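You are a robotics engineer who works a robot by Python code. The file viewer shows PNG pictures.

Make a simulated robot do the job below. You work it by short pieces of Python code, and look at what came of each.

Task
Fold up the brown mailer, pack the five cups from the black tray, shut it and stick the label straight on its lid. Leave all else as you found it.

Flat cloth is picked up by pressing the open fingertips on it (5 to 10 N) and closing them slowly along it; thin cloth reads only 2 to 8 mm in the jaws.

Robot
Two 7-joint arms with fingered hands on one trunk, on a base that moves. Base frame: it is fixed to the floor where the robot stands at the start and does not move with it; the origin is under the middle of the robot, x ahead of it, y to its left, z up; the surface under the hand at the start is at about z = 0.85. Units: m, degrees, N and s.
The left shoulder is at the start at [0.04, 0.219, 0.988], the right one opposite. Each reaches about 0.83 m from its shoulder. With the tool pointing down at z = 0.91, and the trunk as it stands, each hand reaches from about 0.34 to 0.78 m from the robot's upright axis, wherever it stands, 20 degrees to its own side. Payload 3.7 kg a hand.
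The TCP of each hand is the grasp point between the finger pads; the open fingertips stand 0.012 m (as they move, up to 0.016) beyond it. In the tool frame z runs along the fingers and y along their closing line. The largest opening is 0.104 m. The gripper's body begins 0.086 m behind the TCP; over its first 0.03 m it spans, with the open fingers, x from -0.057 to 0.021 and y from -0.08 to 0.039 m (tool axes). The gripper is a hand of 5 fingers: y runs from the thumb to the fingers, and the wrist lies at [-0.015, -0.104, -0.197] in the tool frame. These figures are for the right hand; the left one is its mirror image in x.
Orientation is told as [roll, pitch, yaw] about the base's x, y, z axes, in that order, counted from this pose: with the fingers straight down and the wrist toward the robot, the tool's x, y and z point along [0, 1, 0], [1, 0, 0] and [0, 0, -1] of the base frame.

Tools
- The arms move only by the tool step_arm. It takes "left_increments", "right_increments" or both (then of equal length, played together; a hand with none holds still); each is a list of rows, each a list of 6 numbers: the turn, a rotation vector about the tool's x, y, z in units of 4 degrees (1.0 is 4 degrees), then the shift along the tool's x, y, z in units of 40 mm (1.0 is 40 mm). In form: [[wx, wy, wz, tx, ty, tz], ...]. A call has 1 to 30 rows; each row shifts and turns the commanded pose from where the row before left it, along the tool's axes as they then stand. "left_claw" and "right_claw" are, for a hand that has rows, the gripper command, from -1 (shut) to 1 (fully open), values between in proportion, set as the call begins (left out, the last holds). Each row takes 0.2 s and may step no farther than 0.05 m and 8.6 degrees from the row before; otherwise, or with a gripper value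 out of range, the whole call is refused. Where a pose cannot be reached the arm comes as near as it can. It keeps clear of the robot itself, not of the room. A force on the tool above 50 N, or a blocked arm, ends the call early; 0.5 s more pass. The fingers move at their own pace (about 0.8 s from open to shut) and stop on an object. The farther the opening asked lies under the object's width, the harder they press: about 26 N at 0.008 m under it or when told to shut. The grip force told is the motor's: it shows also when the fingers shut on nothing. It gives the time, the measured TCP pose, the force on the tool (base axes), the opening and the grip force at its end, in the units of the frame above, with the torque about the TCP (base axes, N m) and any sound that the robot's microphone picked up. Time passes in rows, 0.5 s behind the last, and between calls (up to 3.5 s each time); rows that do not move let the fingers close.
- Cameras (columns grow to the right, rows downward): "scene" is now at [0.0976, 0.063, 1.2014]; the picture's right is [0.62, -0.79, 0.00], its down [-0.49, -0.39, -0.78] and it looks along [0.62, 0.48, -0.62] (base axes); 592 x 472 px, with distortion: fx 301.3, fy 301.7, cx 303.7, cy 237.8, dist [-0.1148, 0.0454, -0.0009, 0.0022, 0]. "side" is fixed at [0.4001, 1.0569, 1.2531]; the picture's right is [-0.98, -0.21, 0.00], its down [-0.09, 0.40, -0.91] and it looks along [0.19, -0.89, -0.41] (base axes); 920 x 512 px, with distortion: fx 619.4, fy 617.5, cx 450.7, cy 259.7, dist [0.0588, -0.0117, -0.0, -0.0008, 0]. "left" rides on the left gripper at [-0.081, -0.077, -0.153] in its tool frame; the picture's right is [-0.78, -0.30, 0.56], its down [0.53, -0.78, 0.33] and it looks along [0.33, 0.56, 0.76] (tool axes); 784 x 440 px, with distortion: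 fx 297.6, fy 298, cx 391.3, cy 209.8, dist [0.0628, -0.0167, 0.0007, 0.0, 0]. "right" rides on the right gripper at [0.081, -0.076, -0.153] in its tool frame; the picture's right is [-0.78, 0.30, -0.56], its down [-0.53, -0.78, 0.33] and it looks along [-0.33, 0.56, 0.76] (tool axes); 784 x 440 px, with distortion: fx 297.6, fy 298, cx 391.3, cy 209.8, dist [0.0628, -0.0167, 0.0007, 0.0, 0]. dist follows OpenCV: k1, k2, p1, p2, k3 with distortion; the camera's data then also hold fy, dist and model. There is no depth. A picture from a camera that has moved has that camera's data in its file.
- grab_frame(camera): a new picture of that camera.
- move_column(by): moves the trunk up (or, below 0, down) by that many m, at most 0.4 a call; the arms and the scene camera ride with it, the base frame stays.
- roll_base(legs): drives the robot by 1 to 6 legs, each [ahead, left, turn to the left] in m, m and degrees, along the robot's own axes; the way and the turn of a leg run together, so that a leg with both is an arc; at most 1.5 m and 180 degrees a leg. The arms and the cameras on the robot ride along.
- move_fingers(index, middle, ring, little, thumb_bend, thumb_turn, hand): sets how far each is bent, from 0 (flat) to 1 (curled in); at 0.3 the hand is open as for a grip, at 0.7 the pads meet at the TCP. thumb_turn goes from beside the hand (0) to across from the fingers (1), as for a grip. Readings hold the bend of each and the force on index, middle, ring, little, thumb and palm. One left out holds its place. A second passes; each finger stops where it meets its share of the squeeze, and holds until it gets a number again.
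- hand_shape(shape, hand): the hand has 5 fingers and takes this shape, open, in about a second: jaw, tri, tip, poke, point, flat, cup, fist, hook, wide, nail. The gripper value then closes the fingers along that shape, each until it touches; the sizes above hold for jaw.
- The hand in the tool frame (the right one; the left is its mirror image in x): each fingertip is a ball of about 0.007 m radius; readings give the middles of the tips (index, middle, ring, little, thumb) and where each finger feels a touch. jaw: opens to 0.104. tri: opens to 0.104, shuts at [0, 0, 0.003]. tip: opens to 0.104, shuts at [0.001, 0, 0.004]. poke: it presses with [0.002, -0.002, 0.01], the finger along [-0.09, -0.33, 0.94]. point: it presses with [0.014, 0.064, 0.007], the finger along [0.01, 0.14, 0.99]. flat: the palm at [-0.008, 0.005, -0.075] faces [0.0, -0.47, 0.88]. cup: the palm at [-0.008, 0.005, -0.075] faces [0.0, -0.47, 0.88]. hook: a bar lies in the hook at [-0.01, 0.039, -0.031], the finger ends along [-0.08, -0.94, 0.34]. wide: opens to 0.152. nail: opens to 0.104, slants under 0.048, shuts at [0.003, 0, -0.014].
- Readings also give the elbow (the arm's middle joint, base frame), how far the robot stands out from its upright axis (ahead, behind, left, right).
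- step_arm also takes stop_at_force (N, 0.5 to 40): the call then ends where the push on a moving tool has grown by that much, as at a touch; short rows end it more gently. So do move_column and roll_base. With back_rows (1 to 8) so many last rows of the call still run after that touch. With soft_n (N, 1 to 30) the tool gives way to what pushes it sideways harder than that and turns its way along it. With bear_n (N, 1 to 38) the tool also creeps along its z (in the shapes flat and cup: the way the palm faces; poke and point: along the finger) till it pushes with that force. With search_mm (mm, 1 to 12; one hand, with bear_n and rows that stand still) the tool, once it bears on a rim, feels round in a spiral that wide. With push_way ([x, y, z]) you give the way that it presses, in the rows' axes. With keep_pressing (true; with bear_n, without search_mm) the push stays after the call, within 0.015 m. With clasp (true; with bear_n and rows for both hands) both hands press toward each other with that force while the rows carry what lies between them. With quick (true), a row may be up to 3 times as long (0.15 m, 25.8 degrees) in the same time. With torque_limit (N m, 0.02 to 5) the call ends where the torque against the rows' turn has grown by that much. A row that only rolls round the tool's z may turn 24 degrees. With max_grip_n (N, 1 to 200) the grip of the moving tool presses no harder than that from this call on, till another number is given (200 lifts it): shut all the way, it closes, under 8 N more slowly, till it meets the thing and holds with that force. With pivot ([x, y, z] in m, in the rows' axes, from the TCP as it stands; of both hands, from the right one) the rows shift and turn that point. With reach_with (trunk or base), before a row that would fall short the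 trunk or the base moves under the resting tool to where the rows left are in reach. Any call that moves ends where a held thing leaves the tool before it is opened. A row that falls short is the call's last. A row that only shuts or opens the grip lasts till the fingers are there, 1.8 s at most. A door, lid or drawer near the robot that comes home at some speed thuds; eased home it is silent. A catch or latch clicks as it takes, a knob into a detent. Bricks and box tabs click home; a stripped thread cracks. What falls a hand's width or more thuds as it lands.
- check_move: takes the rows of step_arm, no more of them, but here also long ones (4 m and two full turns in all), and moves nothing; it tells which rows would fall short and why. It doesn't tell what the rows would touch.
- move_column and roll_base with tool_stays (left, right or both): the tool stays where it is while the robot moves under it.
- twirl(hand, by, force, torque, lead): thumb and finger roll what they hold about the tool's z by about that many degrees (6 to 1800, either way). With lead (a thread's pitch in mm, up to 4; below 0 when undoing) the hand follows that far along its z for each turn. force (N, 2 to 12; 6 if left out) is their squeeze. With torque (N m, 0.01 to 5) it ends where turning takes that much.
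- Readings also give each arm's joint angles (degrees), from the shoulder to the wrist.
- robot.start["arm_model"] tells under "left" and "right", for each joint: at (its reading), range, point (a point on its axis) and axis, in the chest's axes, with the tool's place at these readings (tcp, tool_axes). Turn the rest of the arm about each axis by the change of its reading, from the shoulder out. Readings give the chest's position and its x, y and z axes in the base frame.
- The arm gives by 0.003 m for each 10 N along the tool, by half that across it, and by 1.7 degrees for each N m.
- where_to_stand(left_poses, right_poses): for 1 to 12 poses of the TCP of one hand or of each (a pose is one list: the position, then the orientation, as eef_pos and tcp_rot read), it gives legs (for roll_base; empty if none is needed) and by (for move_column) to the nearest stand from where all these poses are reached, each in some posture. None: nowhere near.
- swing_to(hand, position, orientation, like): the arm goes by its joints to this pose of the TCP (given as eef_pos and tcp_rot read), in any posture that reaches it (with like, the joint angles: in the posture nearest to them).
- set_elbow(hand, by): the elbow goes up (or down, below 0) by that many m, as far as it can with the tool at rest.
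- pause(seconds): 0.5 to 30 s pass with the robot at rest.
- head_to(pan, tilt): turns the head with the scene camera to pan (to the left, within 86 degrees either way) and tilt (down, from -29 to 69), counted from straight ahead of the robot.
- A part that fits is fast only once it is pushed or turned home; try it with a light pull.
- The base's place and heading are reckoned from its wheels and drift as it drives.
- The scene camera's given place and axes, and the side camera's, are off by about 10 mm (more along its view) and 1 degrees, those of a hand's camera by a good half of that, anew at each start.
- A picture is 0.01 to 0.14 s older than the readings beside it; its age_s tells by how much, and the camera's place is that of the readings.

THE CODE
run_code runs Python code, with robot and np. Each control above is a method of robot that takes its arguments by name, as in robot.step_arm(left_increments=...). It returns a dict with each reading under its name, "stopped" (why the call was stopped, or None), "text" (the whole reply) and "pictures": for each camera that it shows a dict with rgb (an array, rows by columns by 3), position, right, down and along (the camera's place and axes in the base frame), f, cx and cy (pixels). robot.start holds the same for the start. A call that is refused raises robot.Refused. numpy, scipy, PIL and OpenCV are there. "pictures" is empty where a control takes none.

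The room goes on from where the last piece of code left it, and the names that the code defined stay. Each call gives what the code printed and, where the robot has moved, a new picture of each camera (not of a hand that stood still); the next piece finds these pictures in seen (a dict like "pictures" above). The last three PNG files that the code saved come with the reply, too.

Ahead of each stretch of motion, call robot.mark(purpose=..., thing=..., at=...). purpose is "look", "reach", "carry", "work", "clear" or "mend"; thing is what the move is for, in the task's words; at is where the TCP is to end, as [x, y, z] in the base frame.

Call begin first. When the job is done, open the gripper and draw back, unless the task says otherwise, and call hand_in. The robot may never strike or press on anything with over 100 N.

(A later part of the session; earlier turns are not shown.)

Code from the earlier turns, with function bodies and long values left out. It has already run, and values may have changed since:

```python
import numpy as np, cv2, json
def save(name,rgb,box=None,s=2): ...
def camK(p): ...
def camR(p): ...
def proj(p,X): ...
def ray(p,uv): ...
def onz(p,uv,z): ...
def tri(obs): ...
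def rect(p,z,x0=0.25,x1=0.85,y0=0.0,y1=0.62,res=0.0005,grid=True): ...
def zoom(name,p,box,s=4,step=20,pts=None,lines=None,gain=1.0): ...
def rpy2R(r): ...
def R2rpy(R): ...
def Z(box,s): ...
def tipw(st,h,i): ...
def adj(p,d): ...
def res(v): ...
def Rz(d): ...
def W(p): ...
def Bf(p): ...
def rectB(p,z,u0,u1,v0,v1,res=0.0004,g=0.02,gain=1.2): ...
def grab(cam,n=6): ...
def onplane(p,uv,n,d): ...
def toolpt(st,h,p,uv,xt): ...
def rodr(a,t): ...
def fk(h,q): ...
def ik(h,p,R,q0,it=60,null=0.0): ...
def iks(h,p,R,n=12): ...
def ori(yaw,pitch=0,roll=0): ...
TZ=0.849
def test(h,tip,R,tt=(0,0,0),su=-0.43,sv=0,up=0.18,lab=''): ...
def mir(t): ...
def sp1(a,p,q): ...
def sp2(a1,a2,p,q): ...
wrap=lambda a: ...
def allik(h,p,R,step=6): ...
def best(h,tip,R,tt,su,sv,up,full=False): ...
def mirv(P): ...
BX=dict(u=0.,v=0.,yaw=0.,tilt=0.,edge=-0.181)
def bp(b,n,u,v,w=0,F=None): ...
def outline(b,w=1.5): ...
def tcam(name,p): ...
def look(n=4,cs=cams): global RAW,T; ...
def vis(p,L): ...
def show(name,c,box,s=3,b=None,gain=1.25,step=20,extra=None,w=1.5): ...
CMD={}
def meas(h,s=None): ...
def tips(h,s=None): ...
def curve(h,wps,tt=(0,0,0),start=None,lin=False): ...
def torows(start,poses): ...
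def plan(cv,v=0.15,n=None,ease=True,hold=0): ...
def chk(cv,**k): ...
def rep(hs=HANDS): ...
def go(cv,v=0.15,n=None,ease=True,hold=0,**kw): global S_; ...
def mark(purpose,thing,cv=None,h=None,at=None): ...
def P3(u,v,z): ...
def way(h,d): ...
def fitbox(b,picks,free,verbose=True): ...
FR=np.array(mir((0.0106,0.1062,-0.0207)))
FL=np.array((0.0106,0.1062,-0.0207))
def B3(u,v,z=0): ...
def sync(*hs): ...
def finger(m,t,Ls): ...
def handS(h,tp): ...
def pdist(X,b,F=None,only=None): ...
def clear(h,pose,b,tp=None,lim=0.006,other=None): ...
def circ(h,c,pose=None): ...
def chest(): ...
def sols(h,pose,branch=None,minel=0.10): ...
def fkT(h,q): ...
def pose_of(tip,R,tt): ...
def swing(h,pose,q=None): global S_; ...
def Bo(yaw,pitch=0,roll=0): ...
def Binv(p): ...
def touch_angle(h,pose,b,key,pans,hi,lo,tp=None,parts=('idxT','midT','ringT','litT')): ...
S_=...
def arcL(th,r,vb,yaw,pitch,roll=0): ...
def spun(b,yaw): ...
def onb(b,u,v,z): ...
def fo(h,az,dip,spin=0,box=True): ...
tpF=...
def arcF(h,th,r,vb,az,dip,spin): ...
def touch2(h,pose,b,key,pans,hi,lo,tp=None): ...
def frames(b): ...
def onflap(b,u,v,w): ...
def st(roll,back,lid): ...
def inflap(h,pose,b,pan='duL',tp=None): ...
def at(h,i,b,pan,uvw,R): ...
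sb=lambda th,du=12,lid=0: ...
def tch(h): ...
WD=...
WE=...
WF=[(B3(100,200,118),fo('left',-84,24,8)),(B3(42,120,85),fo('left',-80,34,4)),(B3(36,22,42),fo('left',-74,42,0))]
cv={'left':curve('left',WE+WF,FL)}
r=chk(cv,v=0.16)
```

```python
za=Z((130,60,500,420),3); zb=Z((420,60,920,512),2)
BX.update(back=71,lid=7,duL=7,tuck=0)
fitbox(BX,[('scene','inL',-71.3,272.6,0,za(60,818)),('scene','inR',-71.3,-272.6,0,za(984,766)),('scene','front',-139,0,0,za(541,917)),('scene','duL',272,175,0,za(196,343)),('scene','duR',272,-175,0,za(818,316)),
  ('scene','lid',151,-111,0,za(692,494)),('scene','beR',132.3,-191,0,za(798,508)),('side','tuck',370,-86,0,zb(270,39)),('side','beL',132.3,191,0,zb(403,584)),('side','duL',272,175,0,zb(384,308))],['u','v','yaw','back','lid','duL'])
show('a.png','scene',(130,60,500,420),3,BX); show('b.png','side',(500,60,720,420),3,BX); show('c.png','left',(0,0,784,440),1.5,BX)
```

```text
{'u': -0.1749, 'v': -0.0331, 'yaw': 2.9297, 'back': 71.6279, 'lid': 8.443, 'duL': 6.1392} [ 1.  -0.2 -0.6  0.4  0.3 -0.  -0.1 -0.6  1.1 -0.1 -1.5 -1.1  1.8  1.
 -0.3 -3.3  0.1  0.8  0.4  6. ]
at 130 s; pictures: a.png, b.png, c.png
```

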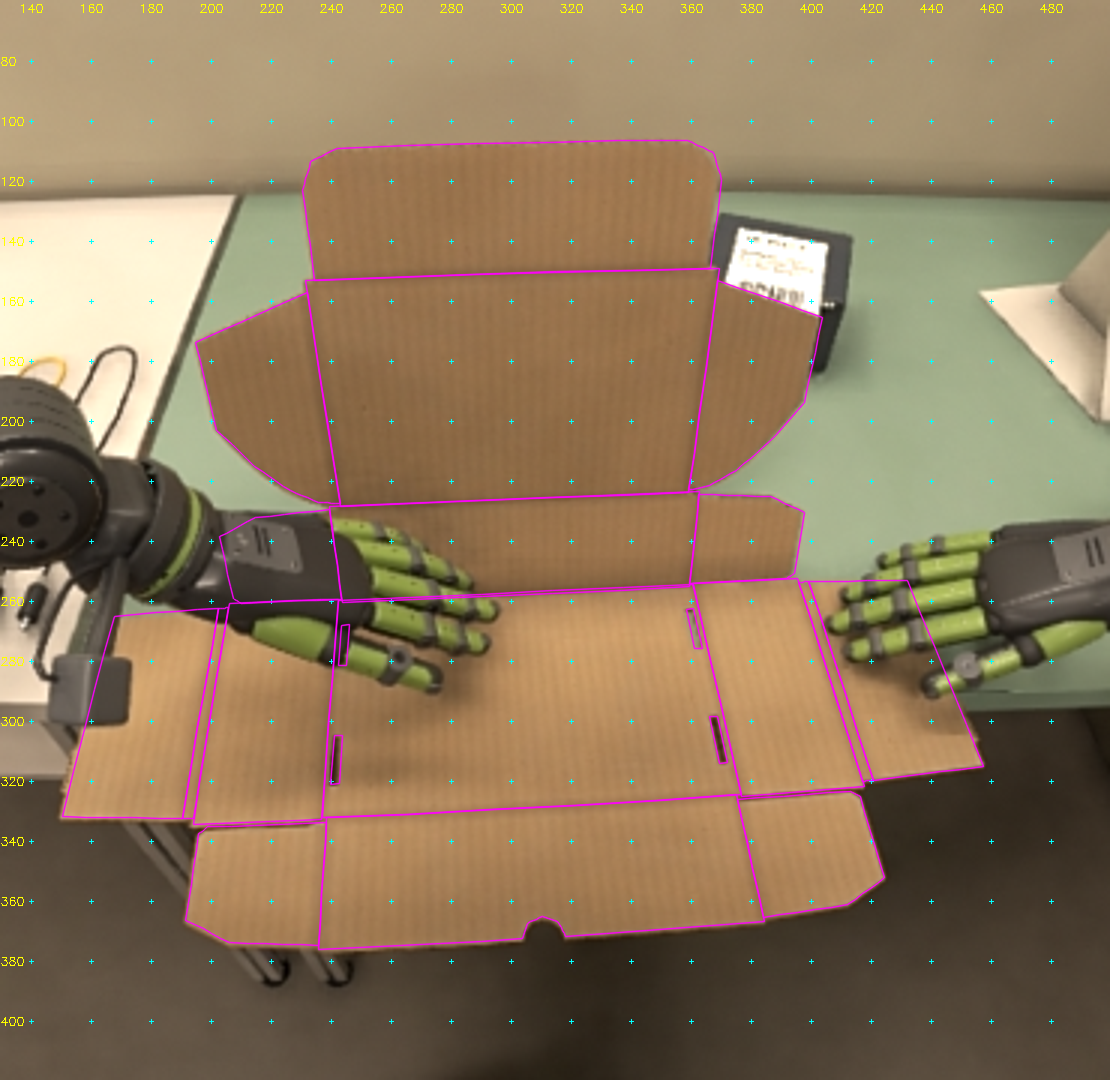

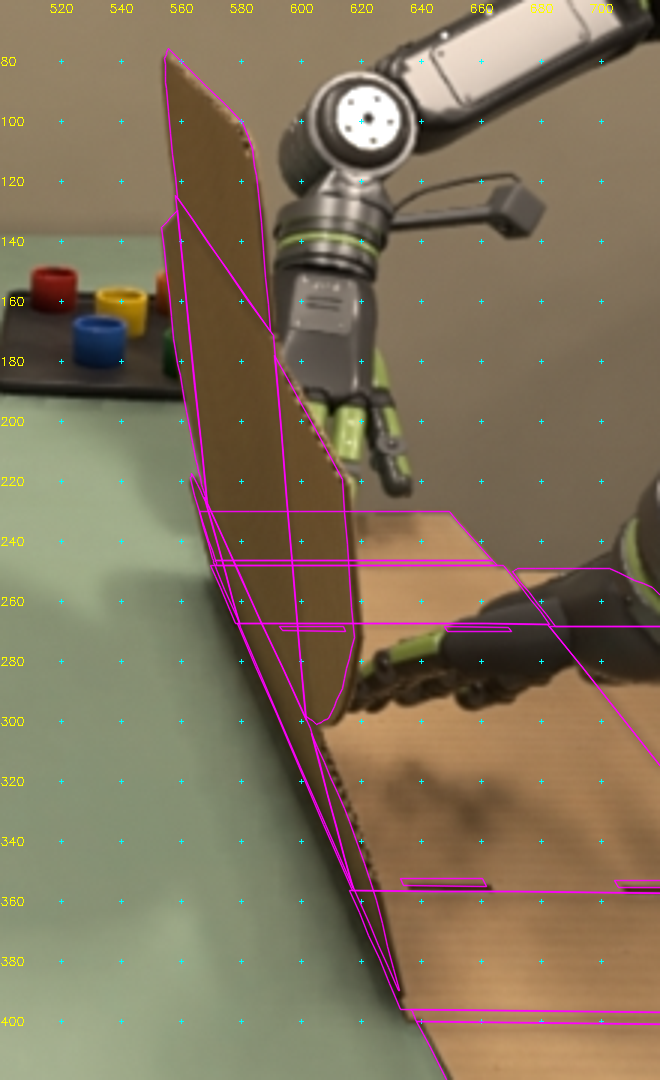

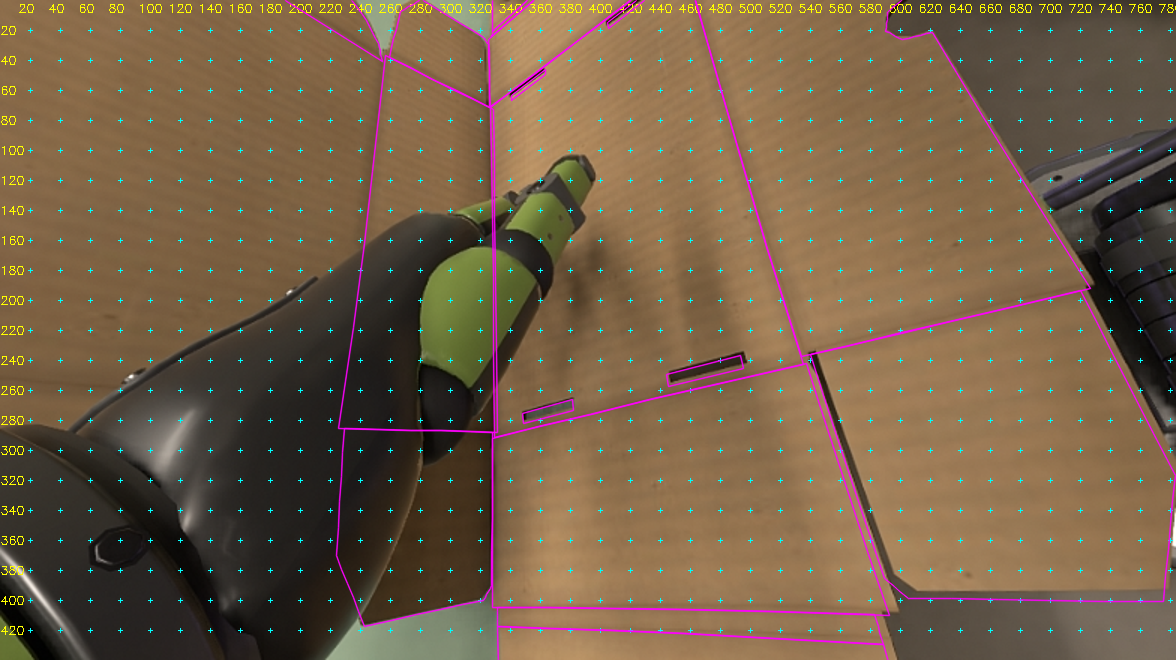

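```python
def press(h,b,pan,u,v,R,side=-1,idx=(0,1,2,3),gap=0,tp=None,ref=1,tt=None):
    "waypoint of tool point tt: fingertip ref over panel point (u,v), the nearest of the tips idx just touching the panel's side (-1 outer, +1 inner)"
    tp=tpF[h] if tp is None else np.array(tp); tt=tpF[h][1] if tt is None else tt
    Rp,t=frames(b)[pan]; n=Rp[:,2]*side; d=(tp-tp[ref])@R.T@n
    p=bp(b,pan,u,v,0)+n*(0.009+gap*1e-3-min(d[i] for i in idx))
    return (p+R@(tt-tp[ref]),R)
Rh=fo('left',-70,43,0)
for uc in range(38,62,3):
    print(uc,clear('left',pose_of(B3(uc,-28,15),Rh,FL),BX,tp=tpF['left'],lim=0.004))
bT=dict(BX,u=-0.142,v=-0.031,yaw=0)
sf=lambda th:dict(bT,front=th)
def foT(h,az,dip,spin=0): return fo(h,az,dip,spin,False)
FW=[press('right',sf(0),'front',-133,-45,foT('right',42,-10,0),gap=8),press('right',sf(20),'front',-135,-45,foT('right',42,-8,0)),press('right',sf(50),'front',-135,-45,foT('right',44,0,-4)),
    press('right',sf(85),'front',-135,-45,foT('right',48,10,-8)),press('right',sf(115),'front',-134,-45,foT('right',52,18,-14)),press('right',sf(141),'front',-131,-45,foT('right',55,24,-20))]
for (q,R),th in zip(FW,(0,20,50,85,115,141)):
    pose=pose_of(q,R,FR); s=sols('right',pose,False,minel=-1)
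    print(th,inflap('right',pose,sf(th),'front'),clear('right',pose,sf(th),tp=tpF['right'],lim=0.008),[(round(m),np.round(qq).astype(int).tolist(),np.round(e-[0,0,TZ],2).tolist()) for m,qq,e in s[:1]])
```

```text
38 {}
41 {}
44 {'litT/back': 3}
47 {'litT/back': 1}
50 {'litT/back': -2}
53 {'ringT/back': 3, 'lit/back': 2, 'litT/back': -5}
56 {'ringT/back': 0, 'lit/back': -1, 'litT/back': -8}
59 {'ringT/back': -3, 'lit/back': -3, 'litT/back': -7}
0 [[-155, -33, -23], [-133, -45, -17], [-124, -67, -22], [-128, -100, -30], [-205, -41, -37]] {'mid/front': 4, 'midT/front': 4} [(29, [29, 54, -114, 115, -96, -61, 127], [-0.44, -0.49, 0.11])]
20 [[-154, -33, -22], [-135, -45, -9], [-125, -67, -11], [-127, -100, -19], [-197, -42, -51]] {'mid/front': 1, 'midT/front': 0, 'ring/front': 2, 'ringT/front': 2, 'lit/front': 7, 'litT/front': 7} [(21, [40, 55, -126, 123, -89, -64, 121], [-0.42, -0.5, 0.14])]
50 [[-145, -35, -36], [-135, -45, -14], [-128, -68, -9], [-128, -101, -13], [-171, -47, -81]] {'midT/front': 5, 'ring/front': 5, 'ringT/front': 0, 'lit/front': 7, 'litT/front': 4} [(9, [57, 59, -138, 135, -75, -61, 110], [-0.39, -0.51, 0.19])]
85 [[-131, -38, -44], [-135, -45, -20], [-135, -67, -9], [-140, -101, -9], [-133, -54, -94]] {'ringT/front': 0, 'litT/front': 0} []
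115 [[-118, -41, -38], [-134, -45, -18], [-144, -65, -9], [-154, -98, -11], [-98, -62, -82]] {'ringT/front': 0, 'litT/front': 2} []
141 [[-107, -44, -22], [-131, -45, -12], [-147, -63, -9], [-160, -94, -17], [-74, -70, -54]] {'midT/front': 3, 'ringT/front': 0} [(5, [99, 65, -138, 139, -3, -27, 58], [-0.39, -0.53, 0.3])]
at 130 s; pictures: none, as the robot has not moved
```

```python
TH6=(0,20,50,85,115,141)
FW=[press('right',sf(0),'front',-133,-45,foT('right',44,-10,0),gap=8),press('right',sf(20),'front',-135,-45,foT('right',48,-10,0)),press('right',sf(50),'front',-140,-42,foT('right',58,-4,-6)),
    press('right',sf(85),'front',-132,-40,foT('right',66,4,-12)),press('right',sf(115),'front',-122,-40,foT('right',70,14,-22)),press('right',sf(141),'front',-124,-42,foT('right',70,24,-30))]
for (q,R),th in zip(FW,TH6):
    pose=pose_of(q,R,FR); s=sols('right',pose,False,minel=-1)
    print(th,inflap('right',pose,sf(th),'front'),clear('right',pose,sf(th),tp=tpF['right'],lim=0.008),[(round(m),np.round(qq).astype(int).tolist(),np.round(e-[0,0,TZ],2).tolist()) for m,qq,e in s[:1]])
# approach from the right flap, round the front right ear
RA=[(B3(30,-212,45),fo('right',80,38,0)),(B3(-90,-190,60),fo('right',66,22,0)),(bp(bT,'base',-192,-95,10),foT('right',50,2,0)),(bp(bT,'base',-172,-62,-20),foT('right',44,-10,0))]
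cv={'right':curve('right',RA+FW,FR)}; chk(cv,v=0.2)
```

```text
0 [[-155, -34, -23], [-133, -45, -17], [-124, -67, -22], [-126, -100, -30], [-206, -44, -37]] {'mid/front': 4, 'midT/front': 4} [(30, [30, 55, -114, 114, -98, -59, 129], [-0.44, -0.5, 0.12])]
20 [[-154, -36, -22], [-135, -45, -9], [-123, -66, -10], [-121, -99, -18], [-196, -49, -53]] {'mid/front': 1, 'midT/front': 0, 'ring/front': 2, 'ringT/front': 1, 'lit/front': 7, 'litT/front': 7} [(24, [38, 59, -120, 120, -99, -56, 131], [-0.43, -0.51, 0.15])]
50 [[-150, -37, -44], [-140, -42, -21], [-129, -62, -11], [-124, -95, -9], [-170, -61, -87]] {'ring/front': 6, 'ringT/front': 2, 'lit/front': 2, 'litT/front': 0, 'lit/feR': 7, 'litT/feR': 8} [(17, [54, 67, -126, 127, -100, -40, 131], [-0.43, -0.53, 0.2])]
85 [[-126, -40, -60], [-132, -40, -36], [-132, -58, -19], [-135, -90, -9], [-120, -71, -103]] {'lit/front': 7, 'litT/front': 0} [(13, [75, 73, -132, 131, -100, -22, 136], [-0.43, -0.55, 0.25])]
115 [[-103, -44, -45], [-122, -40, -28], [-136, -55, -15], [-151, -85, -9], [-82, -81, -77]] {'ringT/front': 6, 'litT/front': 0} [(13, [89, 72, -132, 131, -87, -5, 124], [-0.42, -0.55, 0.28])]
141 [[-100, -50, -17], [-124, -42, -12], [-145, -54, -9], [-166, -80, -15], [-72, -89, -40]] {'midT/front': 3, 'ringT/front': 0} [(16, [93, 68, -126, 128, 55, -9, -19], [-0.4, -0.54, 0.29])]
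rows 25 every row is in reach
right fingertips at the last pose, as now bent (base frame): [[0.265, 0.231, 0.881], [0.286, 0.241, 0.889], [0.305, 0.232, 0.9], [0.323, 0.21, 0.917], [0.235, 0.186, 0.879]]
at 130 s; pictures: scene, side
```

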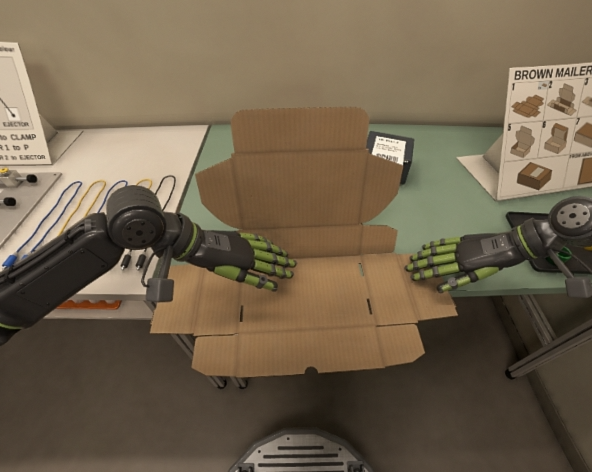

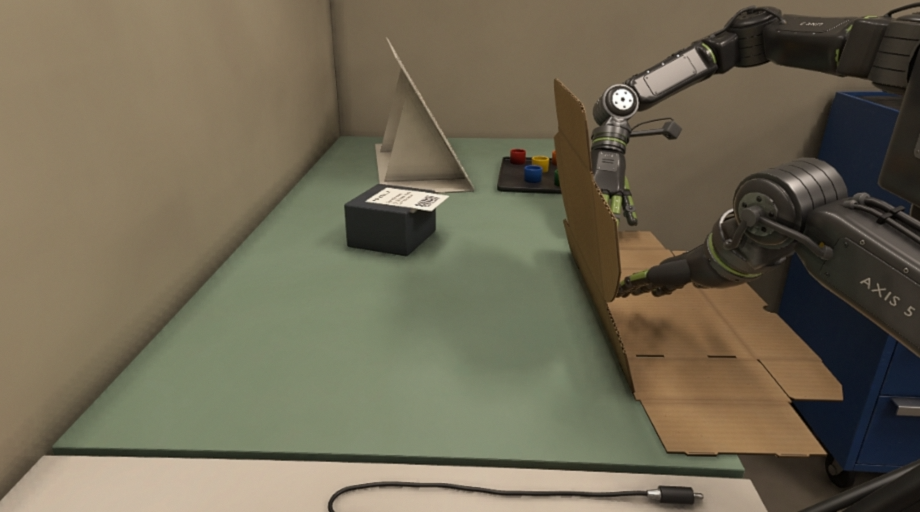

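```python
def mkFW(b0):
    sf=lambda th:dict(b0,front=th); f=lambda az,dip,sp:foT('right',az+b0['yaw'],dip,sp)
    return [press('right',sf(0),'front',-132,-42,f(44,-10,0),gap=8),press('right',sf(20),'front',-134,-42,f(48,-10,0)),press('right',sf(50),'front',-128,-92,f(57,-4,-5),ref=3),
    press('right',sf(85),'front',-135,-88,f(64,4,-8),ref=3),press('right',sf(115),'front',-136,-84,f(67,13,-12),ref=3),press('right',sf(142),'front',-137,-80,f(67,22,-14),ref=3)]
FW=mkFW(bT)
for (q,R),th in zip(FW,TH6):
    pose=pose_of(q,R,FR); print(th,inflap('right',pose,sf(th),'front'),clear('right',pose,sf(th),tp=tpF['right'],lim=0.008))
Rq=fo('left',-62,44,2)
for uc in range(48,60,2): print(uc,clear('left',pose_of(B3(uc,-22,15),Rq,FL),BX,tp=tpF['left'],lim=0.004))
for az,dip,sp in [(-76,46,12),(-76,50,14),(-80,50,14),(-72,52,18)]:
    R=foT('left',az,dip,sp); pose=pose_of(bp(bT,'base',52,-22,7),R,FL)
    print(az,dip,sp,inflap('left',pose,bT,'base'),clear('left',pose,sf(142),tp=tpF['left'],lim=0.015,other=('right',pose_of(*FW[-1],FR),tpF['right'])))
```

```text
0 [[-154, -31, -23], [-132, -42, -17], [-123, -64, -22], [-125, -97, -30], [-205, -41, -37]] {'mid/front': 4, 'midT/front': 4}
20 [[-153, -33, -22], [-134, -42, -9], [-122, -63, -10], [-120, -96, -18], [-195, -46, -53]] {'mid/front': 1, 'midT/front': 0, 'ring/front': 2, 'ringT/front': 1, 'lit/front': 7, 'litT/front': 7}
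50 [[-154, -33, -42], [-144, -38, -20], [-133, -58, -10], [-128, -92, -9], [-175, -56, -86]] {'ring/front': 6, 'ringT/front': 1, 'lit/front': 3, 'litT/front': 0}
85 [[-131, -36, -59], [-135, -37, -34], [-134, -55, -18], [-135, -88, -9], [-127, -65, -103]] {'lit/front': 7, 'litT/front': 0}
115 [[-98, -37, -49], [-115, -36, -30], [-125, -53, -16], [-136, -84, -9], [-79, -70, -86]] {'ringT/front': 7, 'litT/front': 0}
141 [[-81, -37, -26], [-104, -34, -15], [-121, -50, -8], [-137, -80, -10], [-52, -70, -56]] {'midT/front': 6, 'ringT/front': -1, 'litT/front': 1}
48 {}
50 {}
52 {'litT/back': 2}
54 {'litT/back': 0}
56 {'ringT/back': 2, 'litT/back': -2}
58 {'ringT/back': 0, 'lit/back': 4, 'litT/back': -3}
-76 46 12 [[28, -22, 14], [52, -22, 7], [69, -5, 8], [84, 23, 21], [-8, 2, 46]] {'idxT/base': 5, 'mid/base': 15, 'midT/base': -2, 'ringT/base': -1, 'litT/base': 13, 'thb/front': 5, 'thbT/front': 3, 'ring/back': 7, 'ringT/back': 1, 'lit/back': -3, 'litT/back': -8, 'idxT/table': 8, 'midT/table': 1, 'ringT/table': 2}
-76 50 14 [[28, -23, 15], [52, -22, 7], [69, -5, 8], [83, 23, 23], [-7, -2, 50]] {'idxT/base': 6, 'midT/base': -2, 'ringT/base': -1, 'litT/base': 15, 'thb/front': 9, 'thbT/front': 6, 'ring/back': 7, 'ringT/back': 1, 'lit/back': -3, 'litT/back': -7, 'lit/lid': 15, 'idxT/table': 9, 'midT/table': 1, 'ringT/table': 2}
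-80 50 14 [[28, -21, 15], [52, -22, 7], [70, -6, 8], [86, 21, 23], [-5, 2, 50]] {'idxT/base': 6, 'midT/base': -2, 'ringT/base': -1, 'thb/front': 11, 'thbT/front': 8, 'ring/back': 6, 'ringT/back': 0, 'lit/back': -6, 'litT/back': -8, 'lit/lid': 12, 'idxT/table': 9, 'midT/table': 1, 'ringT/table': 2}
-72 52 18 [[29, -26, 16], [52, -22, 7], [67, -3, 8], [78, 26, 22], [-7, -10, 53]] {'idxT/base': 7, 'midT/base': -2, 'ringT/base': -1, 'litT/base': 13, 'thb/front': 11, 'thbT/front': 5, 'ring/back': 9, 'ringT/back': 3, 'lit/back': 1, 'litT/back': -3, 'idxT/table': 10, 'midT/table': 1, 'ringT/table': 2}
at 130 s; pictures: none, as the robot has not moved
```

```python
bT=dict(BX); q=B3(33,0,0); bT.update(u=q[0],v=q[1])
LW=[(B3(47,-16,19),fo('left',-64,44,2)),(B3(56,-22,15.5),Rq),(B3(88.5,-22,15.5),Rq)]
FW=mkFW(bT)
RA=[(B3(33,-210,40),fo('right',82,38,0)),(B3(-60,-200,62),fo('right',68,24,0)),(bp(bT,'base',-196,-100,14),fo('right',50,4,0)),(bp(bT,'base',-176,-62,-18),fo('right',44,-10,0))]
cv={'left':curve('left',LW,FL),'right':curve('right',RA,FR)}; r=chk(cv,v=0.16)
for s in np.linspace(0.1,1,10):
    pose=cv['right'][0](s); pl=cv['left'][0](s); print(round(s,1),np.round(Binv(pl[0]+pl[1]@FL)),np.round(Binv(pose[0]+pose[1]@FR)),clear('right',pose,bT if s>0.6 else BX,tp=tpF['right'],lim=0.012))
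```

```text
rows 14 every row is in reach
left fingertips at the last pose, as now bent (base frame): [[0.361, 0.275, 0.866], [0.385, 0.279, 0.864], [0.396, 0.301, 0.868], [0.399, 0.332, 0.882], [0.316, 0.282, 0.895]]
right fingertips at the last pose, as now bent (base frame): [[0.143, 0.199, 0.828], [0.168, 0.194, 0.832], [0.181, 0.174, 0.827], [0.186, 0.143, 0.819], [0.095, 0.18, 0.811]]
0.1 [36. 13. 36.] [  33. -210.   30.] {}
0.2 [38.  4. 31.] [  25. -209.   48.] {}
0.3 [40. -3. 27.] [ -14. -205.   58.] {}
0.4 [ 43. -10.  23.] [ -56. -201.   62.] {}
0.5 [ 47. -15.  19.] [ -88. -190.   59.] {}
0.6 [ 53. -21.  16.] [-120. -166.   49.] {}
0.7 [ 61. -22.  15.] [-147. -137.   36.] {}
0.8 [ 70. -23.  15.] [-162. -109.   21.] {}
0.9 [ 79. -23.  15.] [-159.  -85.    4.] {}
1.0 [ 88. -22.  15.] [-143.  -62.  -17.] {}
at 130 s; pictures: scene, side
```

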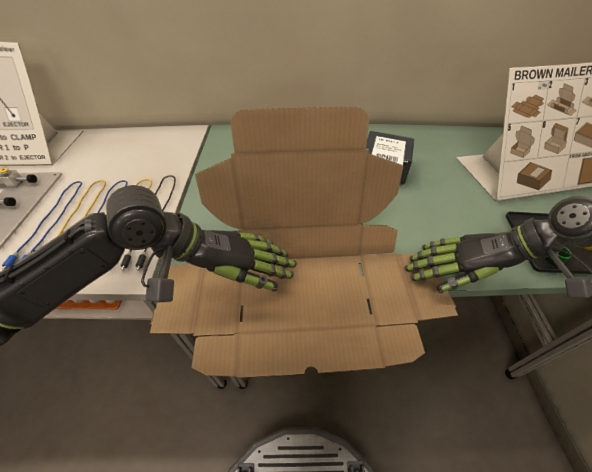

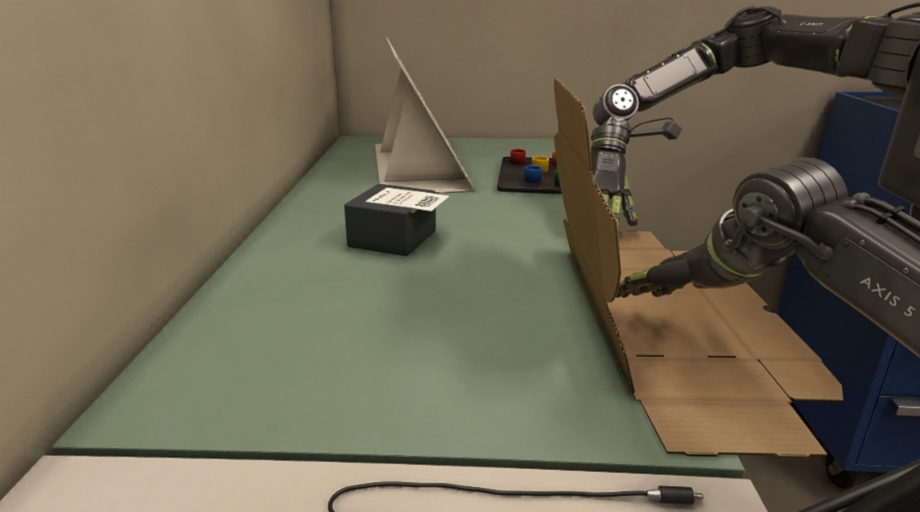

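```python
mark('work','brown mailer',cv,'left'); go(cv,v=0.13)
look(4); show('a.png','scene',(130,60,500,420),3,bT); show('b.png','side',(420,60,920,512),2,bT); show('c.png','right',(0,0,784,440),1.5,bT)
```

```text
t 135.2 stopped: None {}
  left tcp [-151.1   34.4    5.1] err [0.9 0.1 2.5] 1.2deg F [ 0.6 -0.5  3.9] ff [0.0, 3.3, 0.9, 0.0, 0.1, 0.0] open 0.0 q [48, 35, -56, 113, 59, -74, 5] elb z 0.13
  right tcp [-358.7 -132.9 -110.8] err [-0.6  0.5  0.6] 0.7deg F [-1.1 -1.9  3.6] ff [0.0, 0.1, 1.5, 2.8, 0.1, 0.1] open 0.0 q [-48, 7, 6, 113, 117, -52, -120] elb z 0.07
at 135 s; pictures: scene, right, left, side, a.png, b.png, c.png
```

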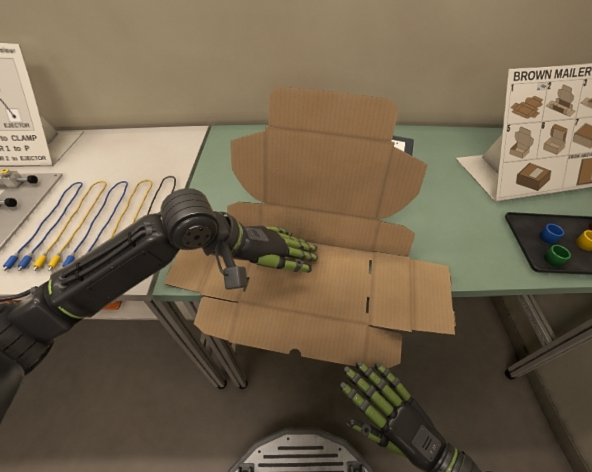

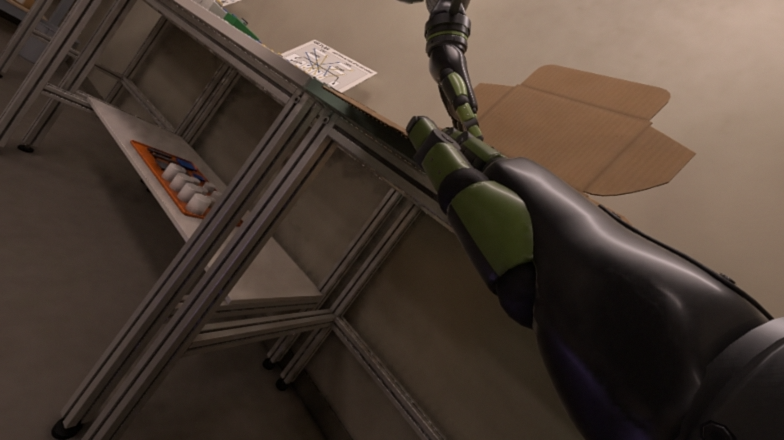

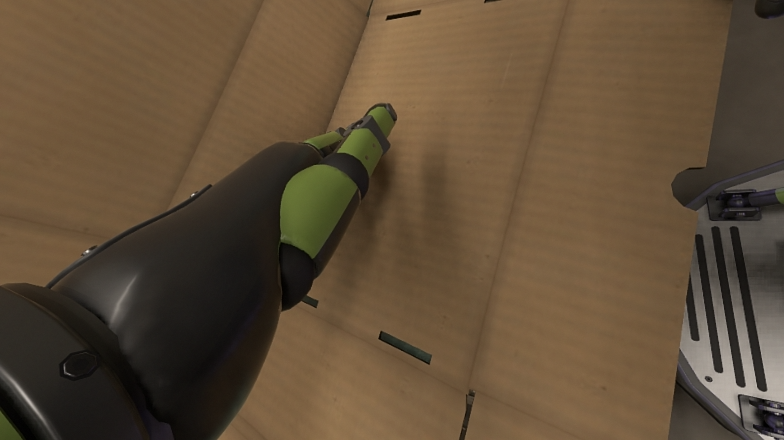

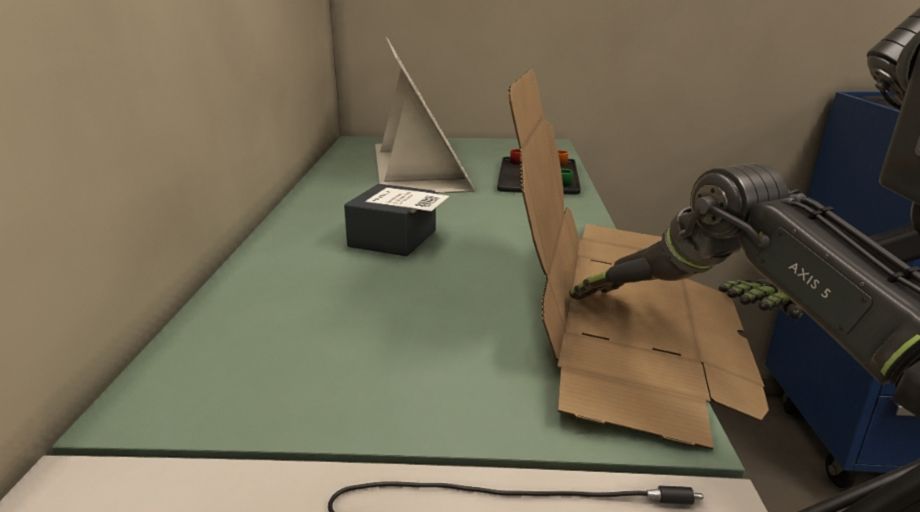

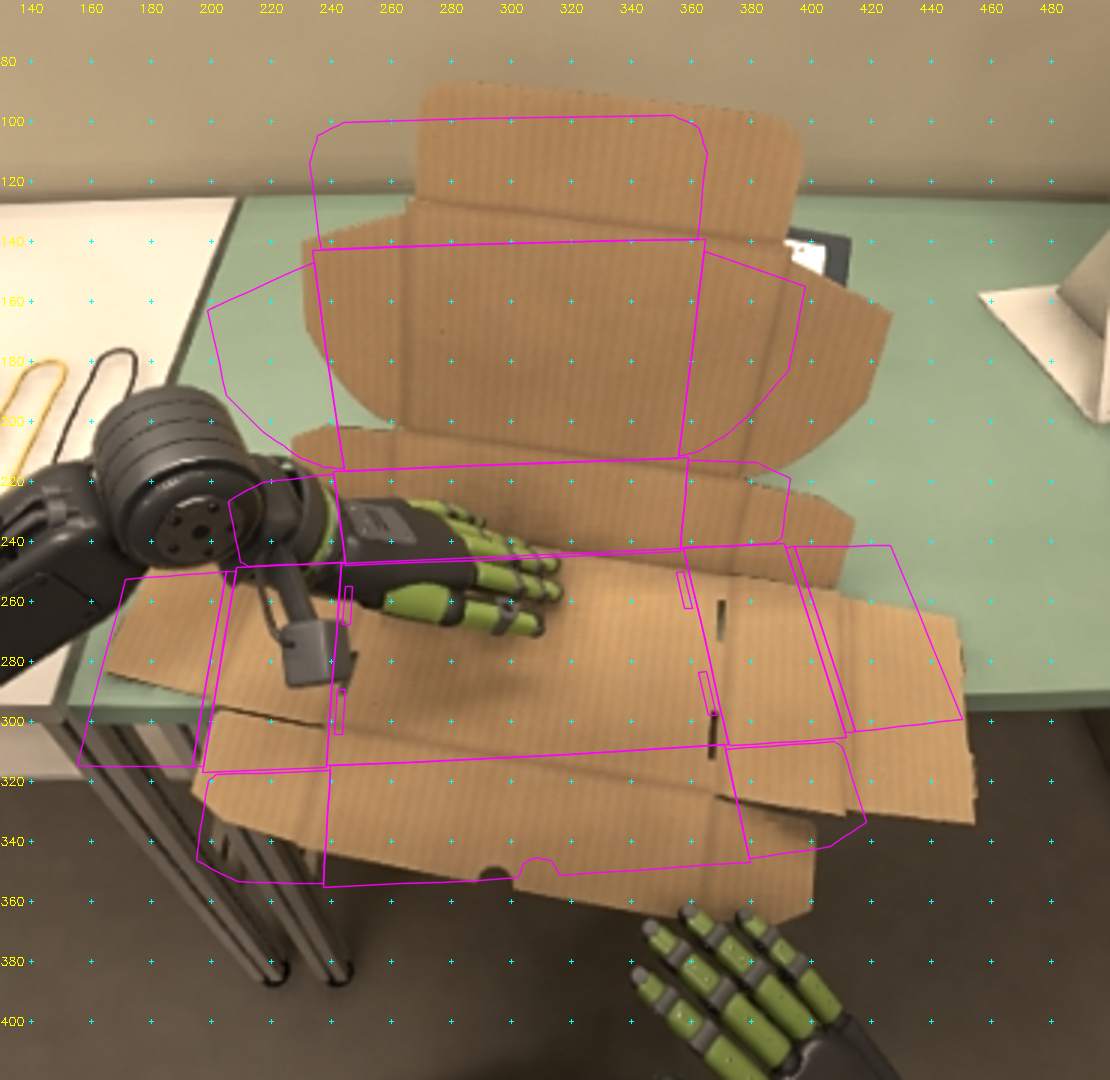

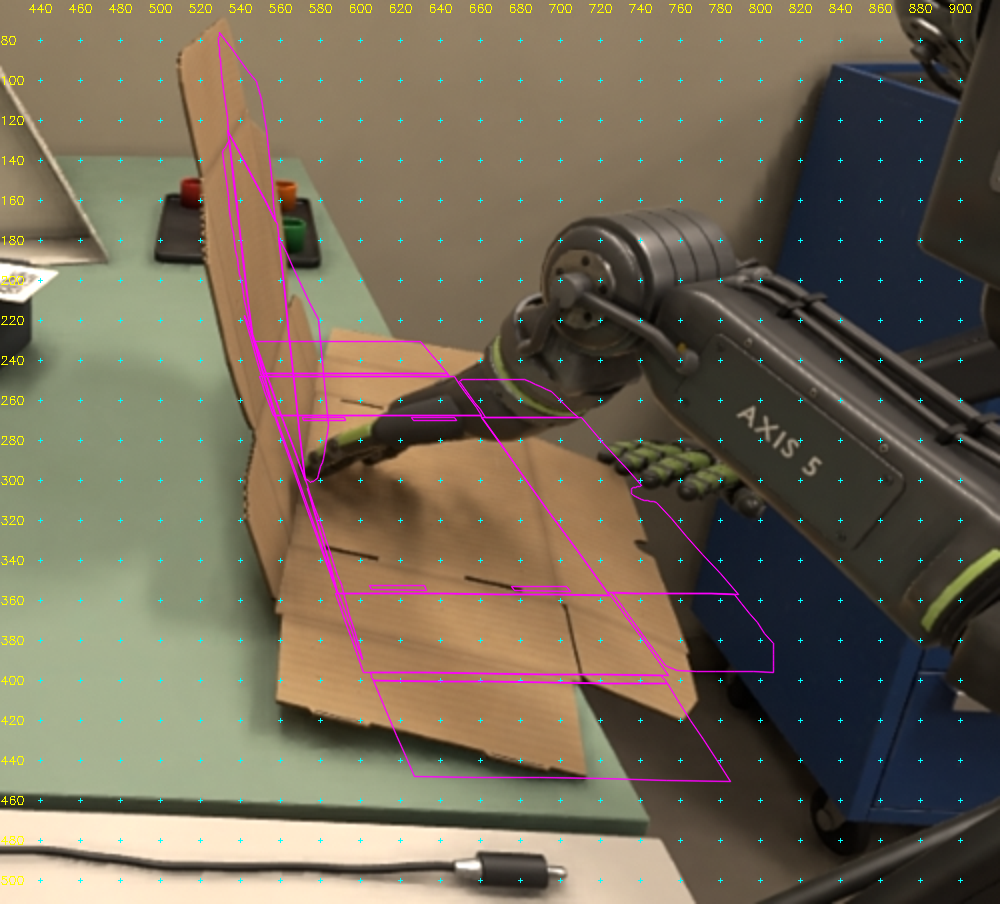

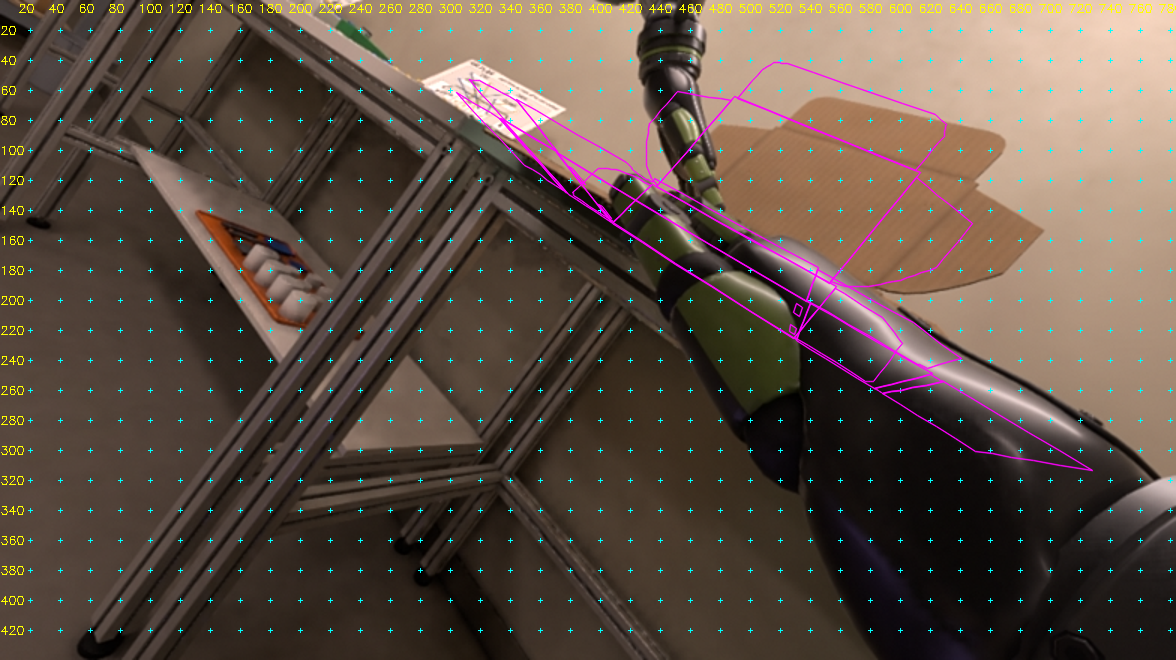

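```python
za=Z((130,60,500,420),3); zb=Z((420,60,920,512),2)
b6=dict(bT,yaw=-11,front=-10,tilt=2,back=70,roll=0)
fitbox(b6,[('scene','inL',-71.3,272.6,0,za(106,673)),('scene','inR',-71.3,-272.6,0,za(975,824)),('scene','inR',71.3,-272.6,0,za(957,619)),('scene','front',-139,0,0,za(495,867)),('scene','duL',272,175,0,za(301,242)),('scene','duR',272,-175,0,za(892,314)),
  ('scene','outR',-78,-120.7,0,za(716,796)),('scene','outL',-78,120.7,0,za(326,726)),('side','inL',71.3,272.6,0,zb(277,699)),('side','inL',-71.3,272.6,0,zb(586,776)),('side','outL',-78,194.7,0,zb(581,680)),('side','feL',-132.4,190.5,0,zb(682,717)),('scene','beR',132.3,-191,0,za(854,521))],['u','v','yaw','back','front','tilt','inR'])
show('a.png','scene',(130,60,500,420),3,b6); show('b.png','side',(500,60,840,470),2.5,b6)
print(inflap('right',meas('right'),b6,'front'),tch('right')); print(inflap('left',meas('left'),b6,'base'),tch('left'))
```

```text
{'u': -0.1444, 'v': -0.0425, 'yaw': -10.8763, 'back': 60.9429, 'front': -11.2027, 'tilt': 5.9602, 'inR': 3.2465} [-1.2  0.5 -0.1  0.2 -0.5 -0.7  0.9  0.3 -0.1 -0.1  0.1 -0.2  0.5  0.6
 -1.1  0.7 -0.3  0.2 -0.1 -0.4 -1.  -0.2  0.2  0.1  0.2  0.2]
[[-182, -86, 14], [-157, -91, 13], [-145, -111, 4], [-142, -143, -4], [-231, -108, 14]] [None, None, [-0.0348, 0.0951, -0.0218], [-0.0551, 0.0745, -0.0339], None]
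[[38, -5, 15], [62, 4, 9], [72, 26, 11], [75, 57, 25], [-4, 4, 45]] [None, [0.0106, 0.1074, -0.0152], [0.0332, 0.0971, -0.0161], None, None]
at 135 s; pictures: a.png, b.png
```

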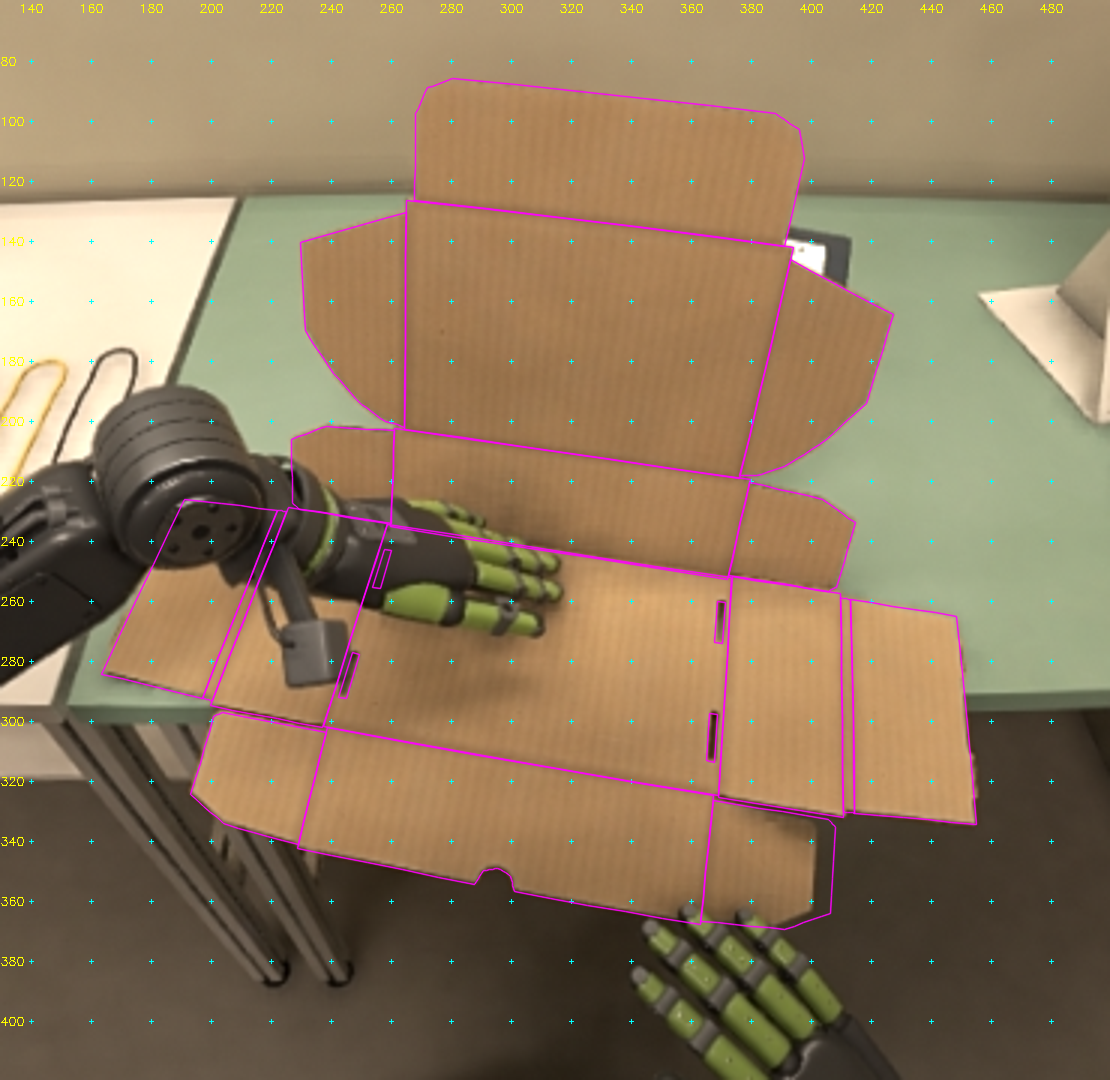

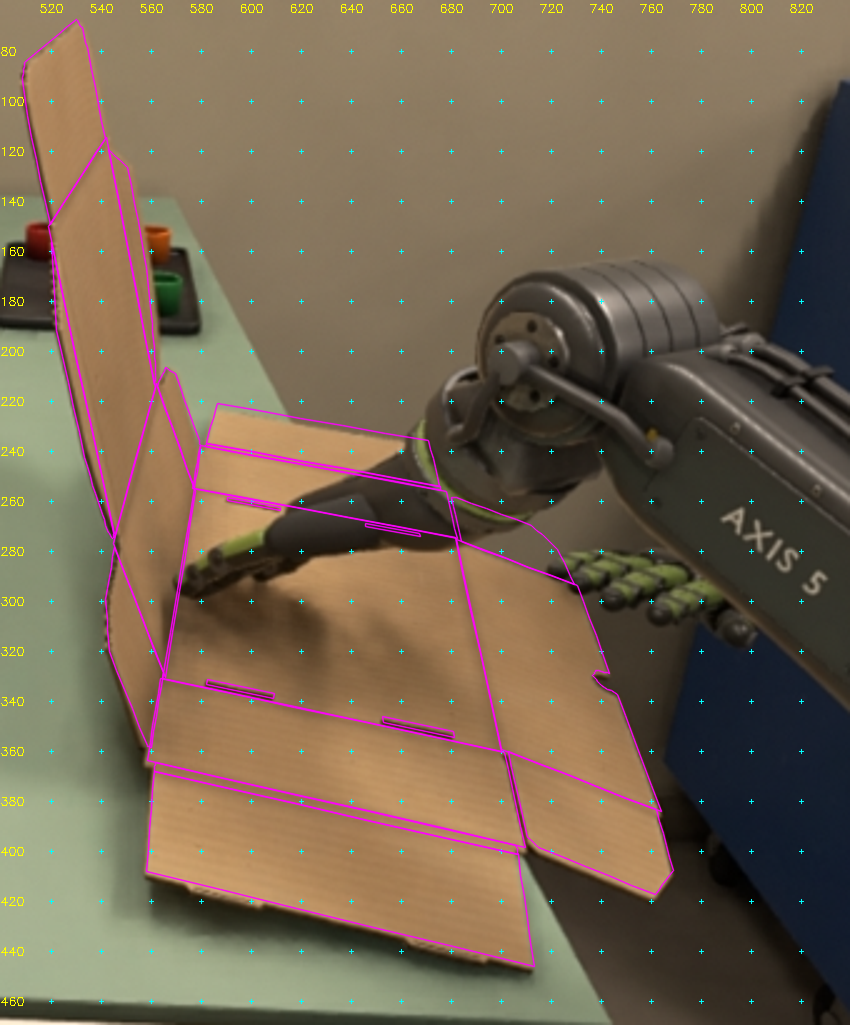

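```python
BX.update(b6); BX.update(tilt=0,front=-7,inR=3)
Rh=fo('left',-70,54,12)
pose=pose_of(B3(50,0,7),Rh,FL); print(inflap('left',pose,BX,'base'),clear('left',pose,dict(BX,front=142,back=66),tp=tpF['left'],lim=0.012))
LW=[(B3(57,3,15),fo('left',-58,47,5)),(B3(51,1,11),Rh),(B3(50,0,-4),Rh)]
p=CMD['right'][0]+CMD['right'][1]@FR
RA=[(p+[-0.002,0,0.020],None),(p+[-0.020,0.012,0.028],None),(B3(-178,-40,2),fo('right',52,-8,0))]
print(np.round(Binv(p)))
cv={'left':curve('left',LW,FL),'right':curve('right',RA,FR)}; r=chk(cv,v=0.06)
for s in np.linspace(0.1,1,10):
    pose=cv['right'][0](s); pl=cv['left'][0](s); print(round(s,1),np.round(Binv(pl[0]+pl[1]@FL)),np.round(Binv(pose[0]+pose[1]@FR)),clear('right',pose,BX,tp=tpF['right'],lim=0.012))
```

```text
[[26, -3, 13], [50, 0, 6], [66, 19, 8], [78, 46, 25], [-10, 12, 49]] {'idxT/base': 4, 'midT/base': -3, 'ringT/base': -1, 'thb/front': 7, 'thbT/front': 1, 'ringT/back': 5, 'lit/back': 7, 'litT/back': 1, 'idxT/table': 7, 'midT/table': 0, 'ringT/table': 2}
[-156.  -91.  -17.]
rows 8 every row is in reach
left fingertips at the last pose, as now bent (base frame): [[0.352, 0.277, 0.851], [0.376, 0.276, 0.844], [0.391, 0.296, 0.845], [0.406, 0.321, 0.863], [0.315, 0.292, 0.889]]
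right fingertips at the last pose, as now bent (base frame): [[0.123, 0.253, 0.847], [0.147, 0.247, 0.85], [0.158, 0.225, 0.849], [0.159, 0.191, 0.84], [0.074, 0.238, 0.832]]
0.1 [59.  3. 15.] [-156.  -91.   -6.] {'mid/front': 8, 'midT/front': -2, 'ring/front': -2, 'ringT/front': -7, 'ring/feR': -4, 'ringT/feR': -7, 'lit/feR': -3, 'litT/feR': -3}
0.2 [58.  3. 15.] [-157.  -91.    2.] {'midT/front': 3, 'ring/front': 1, 'ringT/front': -6, 'ring/feR': 0, 'ringT/feR': -4, 'lit/feR': -7, 'litT/feR': -8}
0.3 [58.  3. 15.] [-162.  -91.    6.] {'midT/front': 9, 'ring/front': 6, 'ringT/front': -1, 'ring/feR': 6, 'ringT/feR': 2, 'lit/feR': -1, 'litT/feR': -9}
0.4 [57.  3. 15.] [-172.  -88.   10.] {'ringT/front': 6, 'ringT/feR': 10, 'lit/feR': 9, 'litT/feR': -2}
0.5 [55.  3. 15.] [-178.  -83.   11.] {'ringT/front': 11, 'litT/front': 11, 'litT/feR': 4}
0.6 [54.  2. 14.] [-179.  -76.   11.] {'ringT/front': 12, 'litT/front': 8, 'litT/feR': 6}
0.7 [52.  2. 13.] [-180.  -69.   10.] {'litT/front': 6, 'litT/feR': 7}
0.8 [51.  1. 12.] [-180.  -61.    9.] {'litT/front': 6, 'litT/feR': 9}
0.9 [51.  1.  7.] [-180.  -51.    6.] {'ringT/front': 11, 'litT/front': 6}
1.0 [50. -0. -4.] [-178.  -40.    2.] {'ringT/front': 8, 'litT/front': 6}
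at 135 s; pictures: scene, side
```

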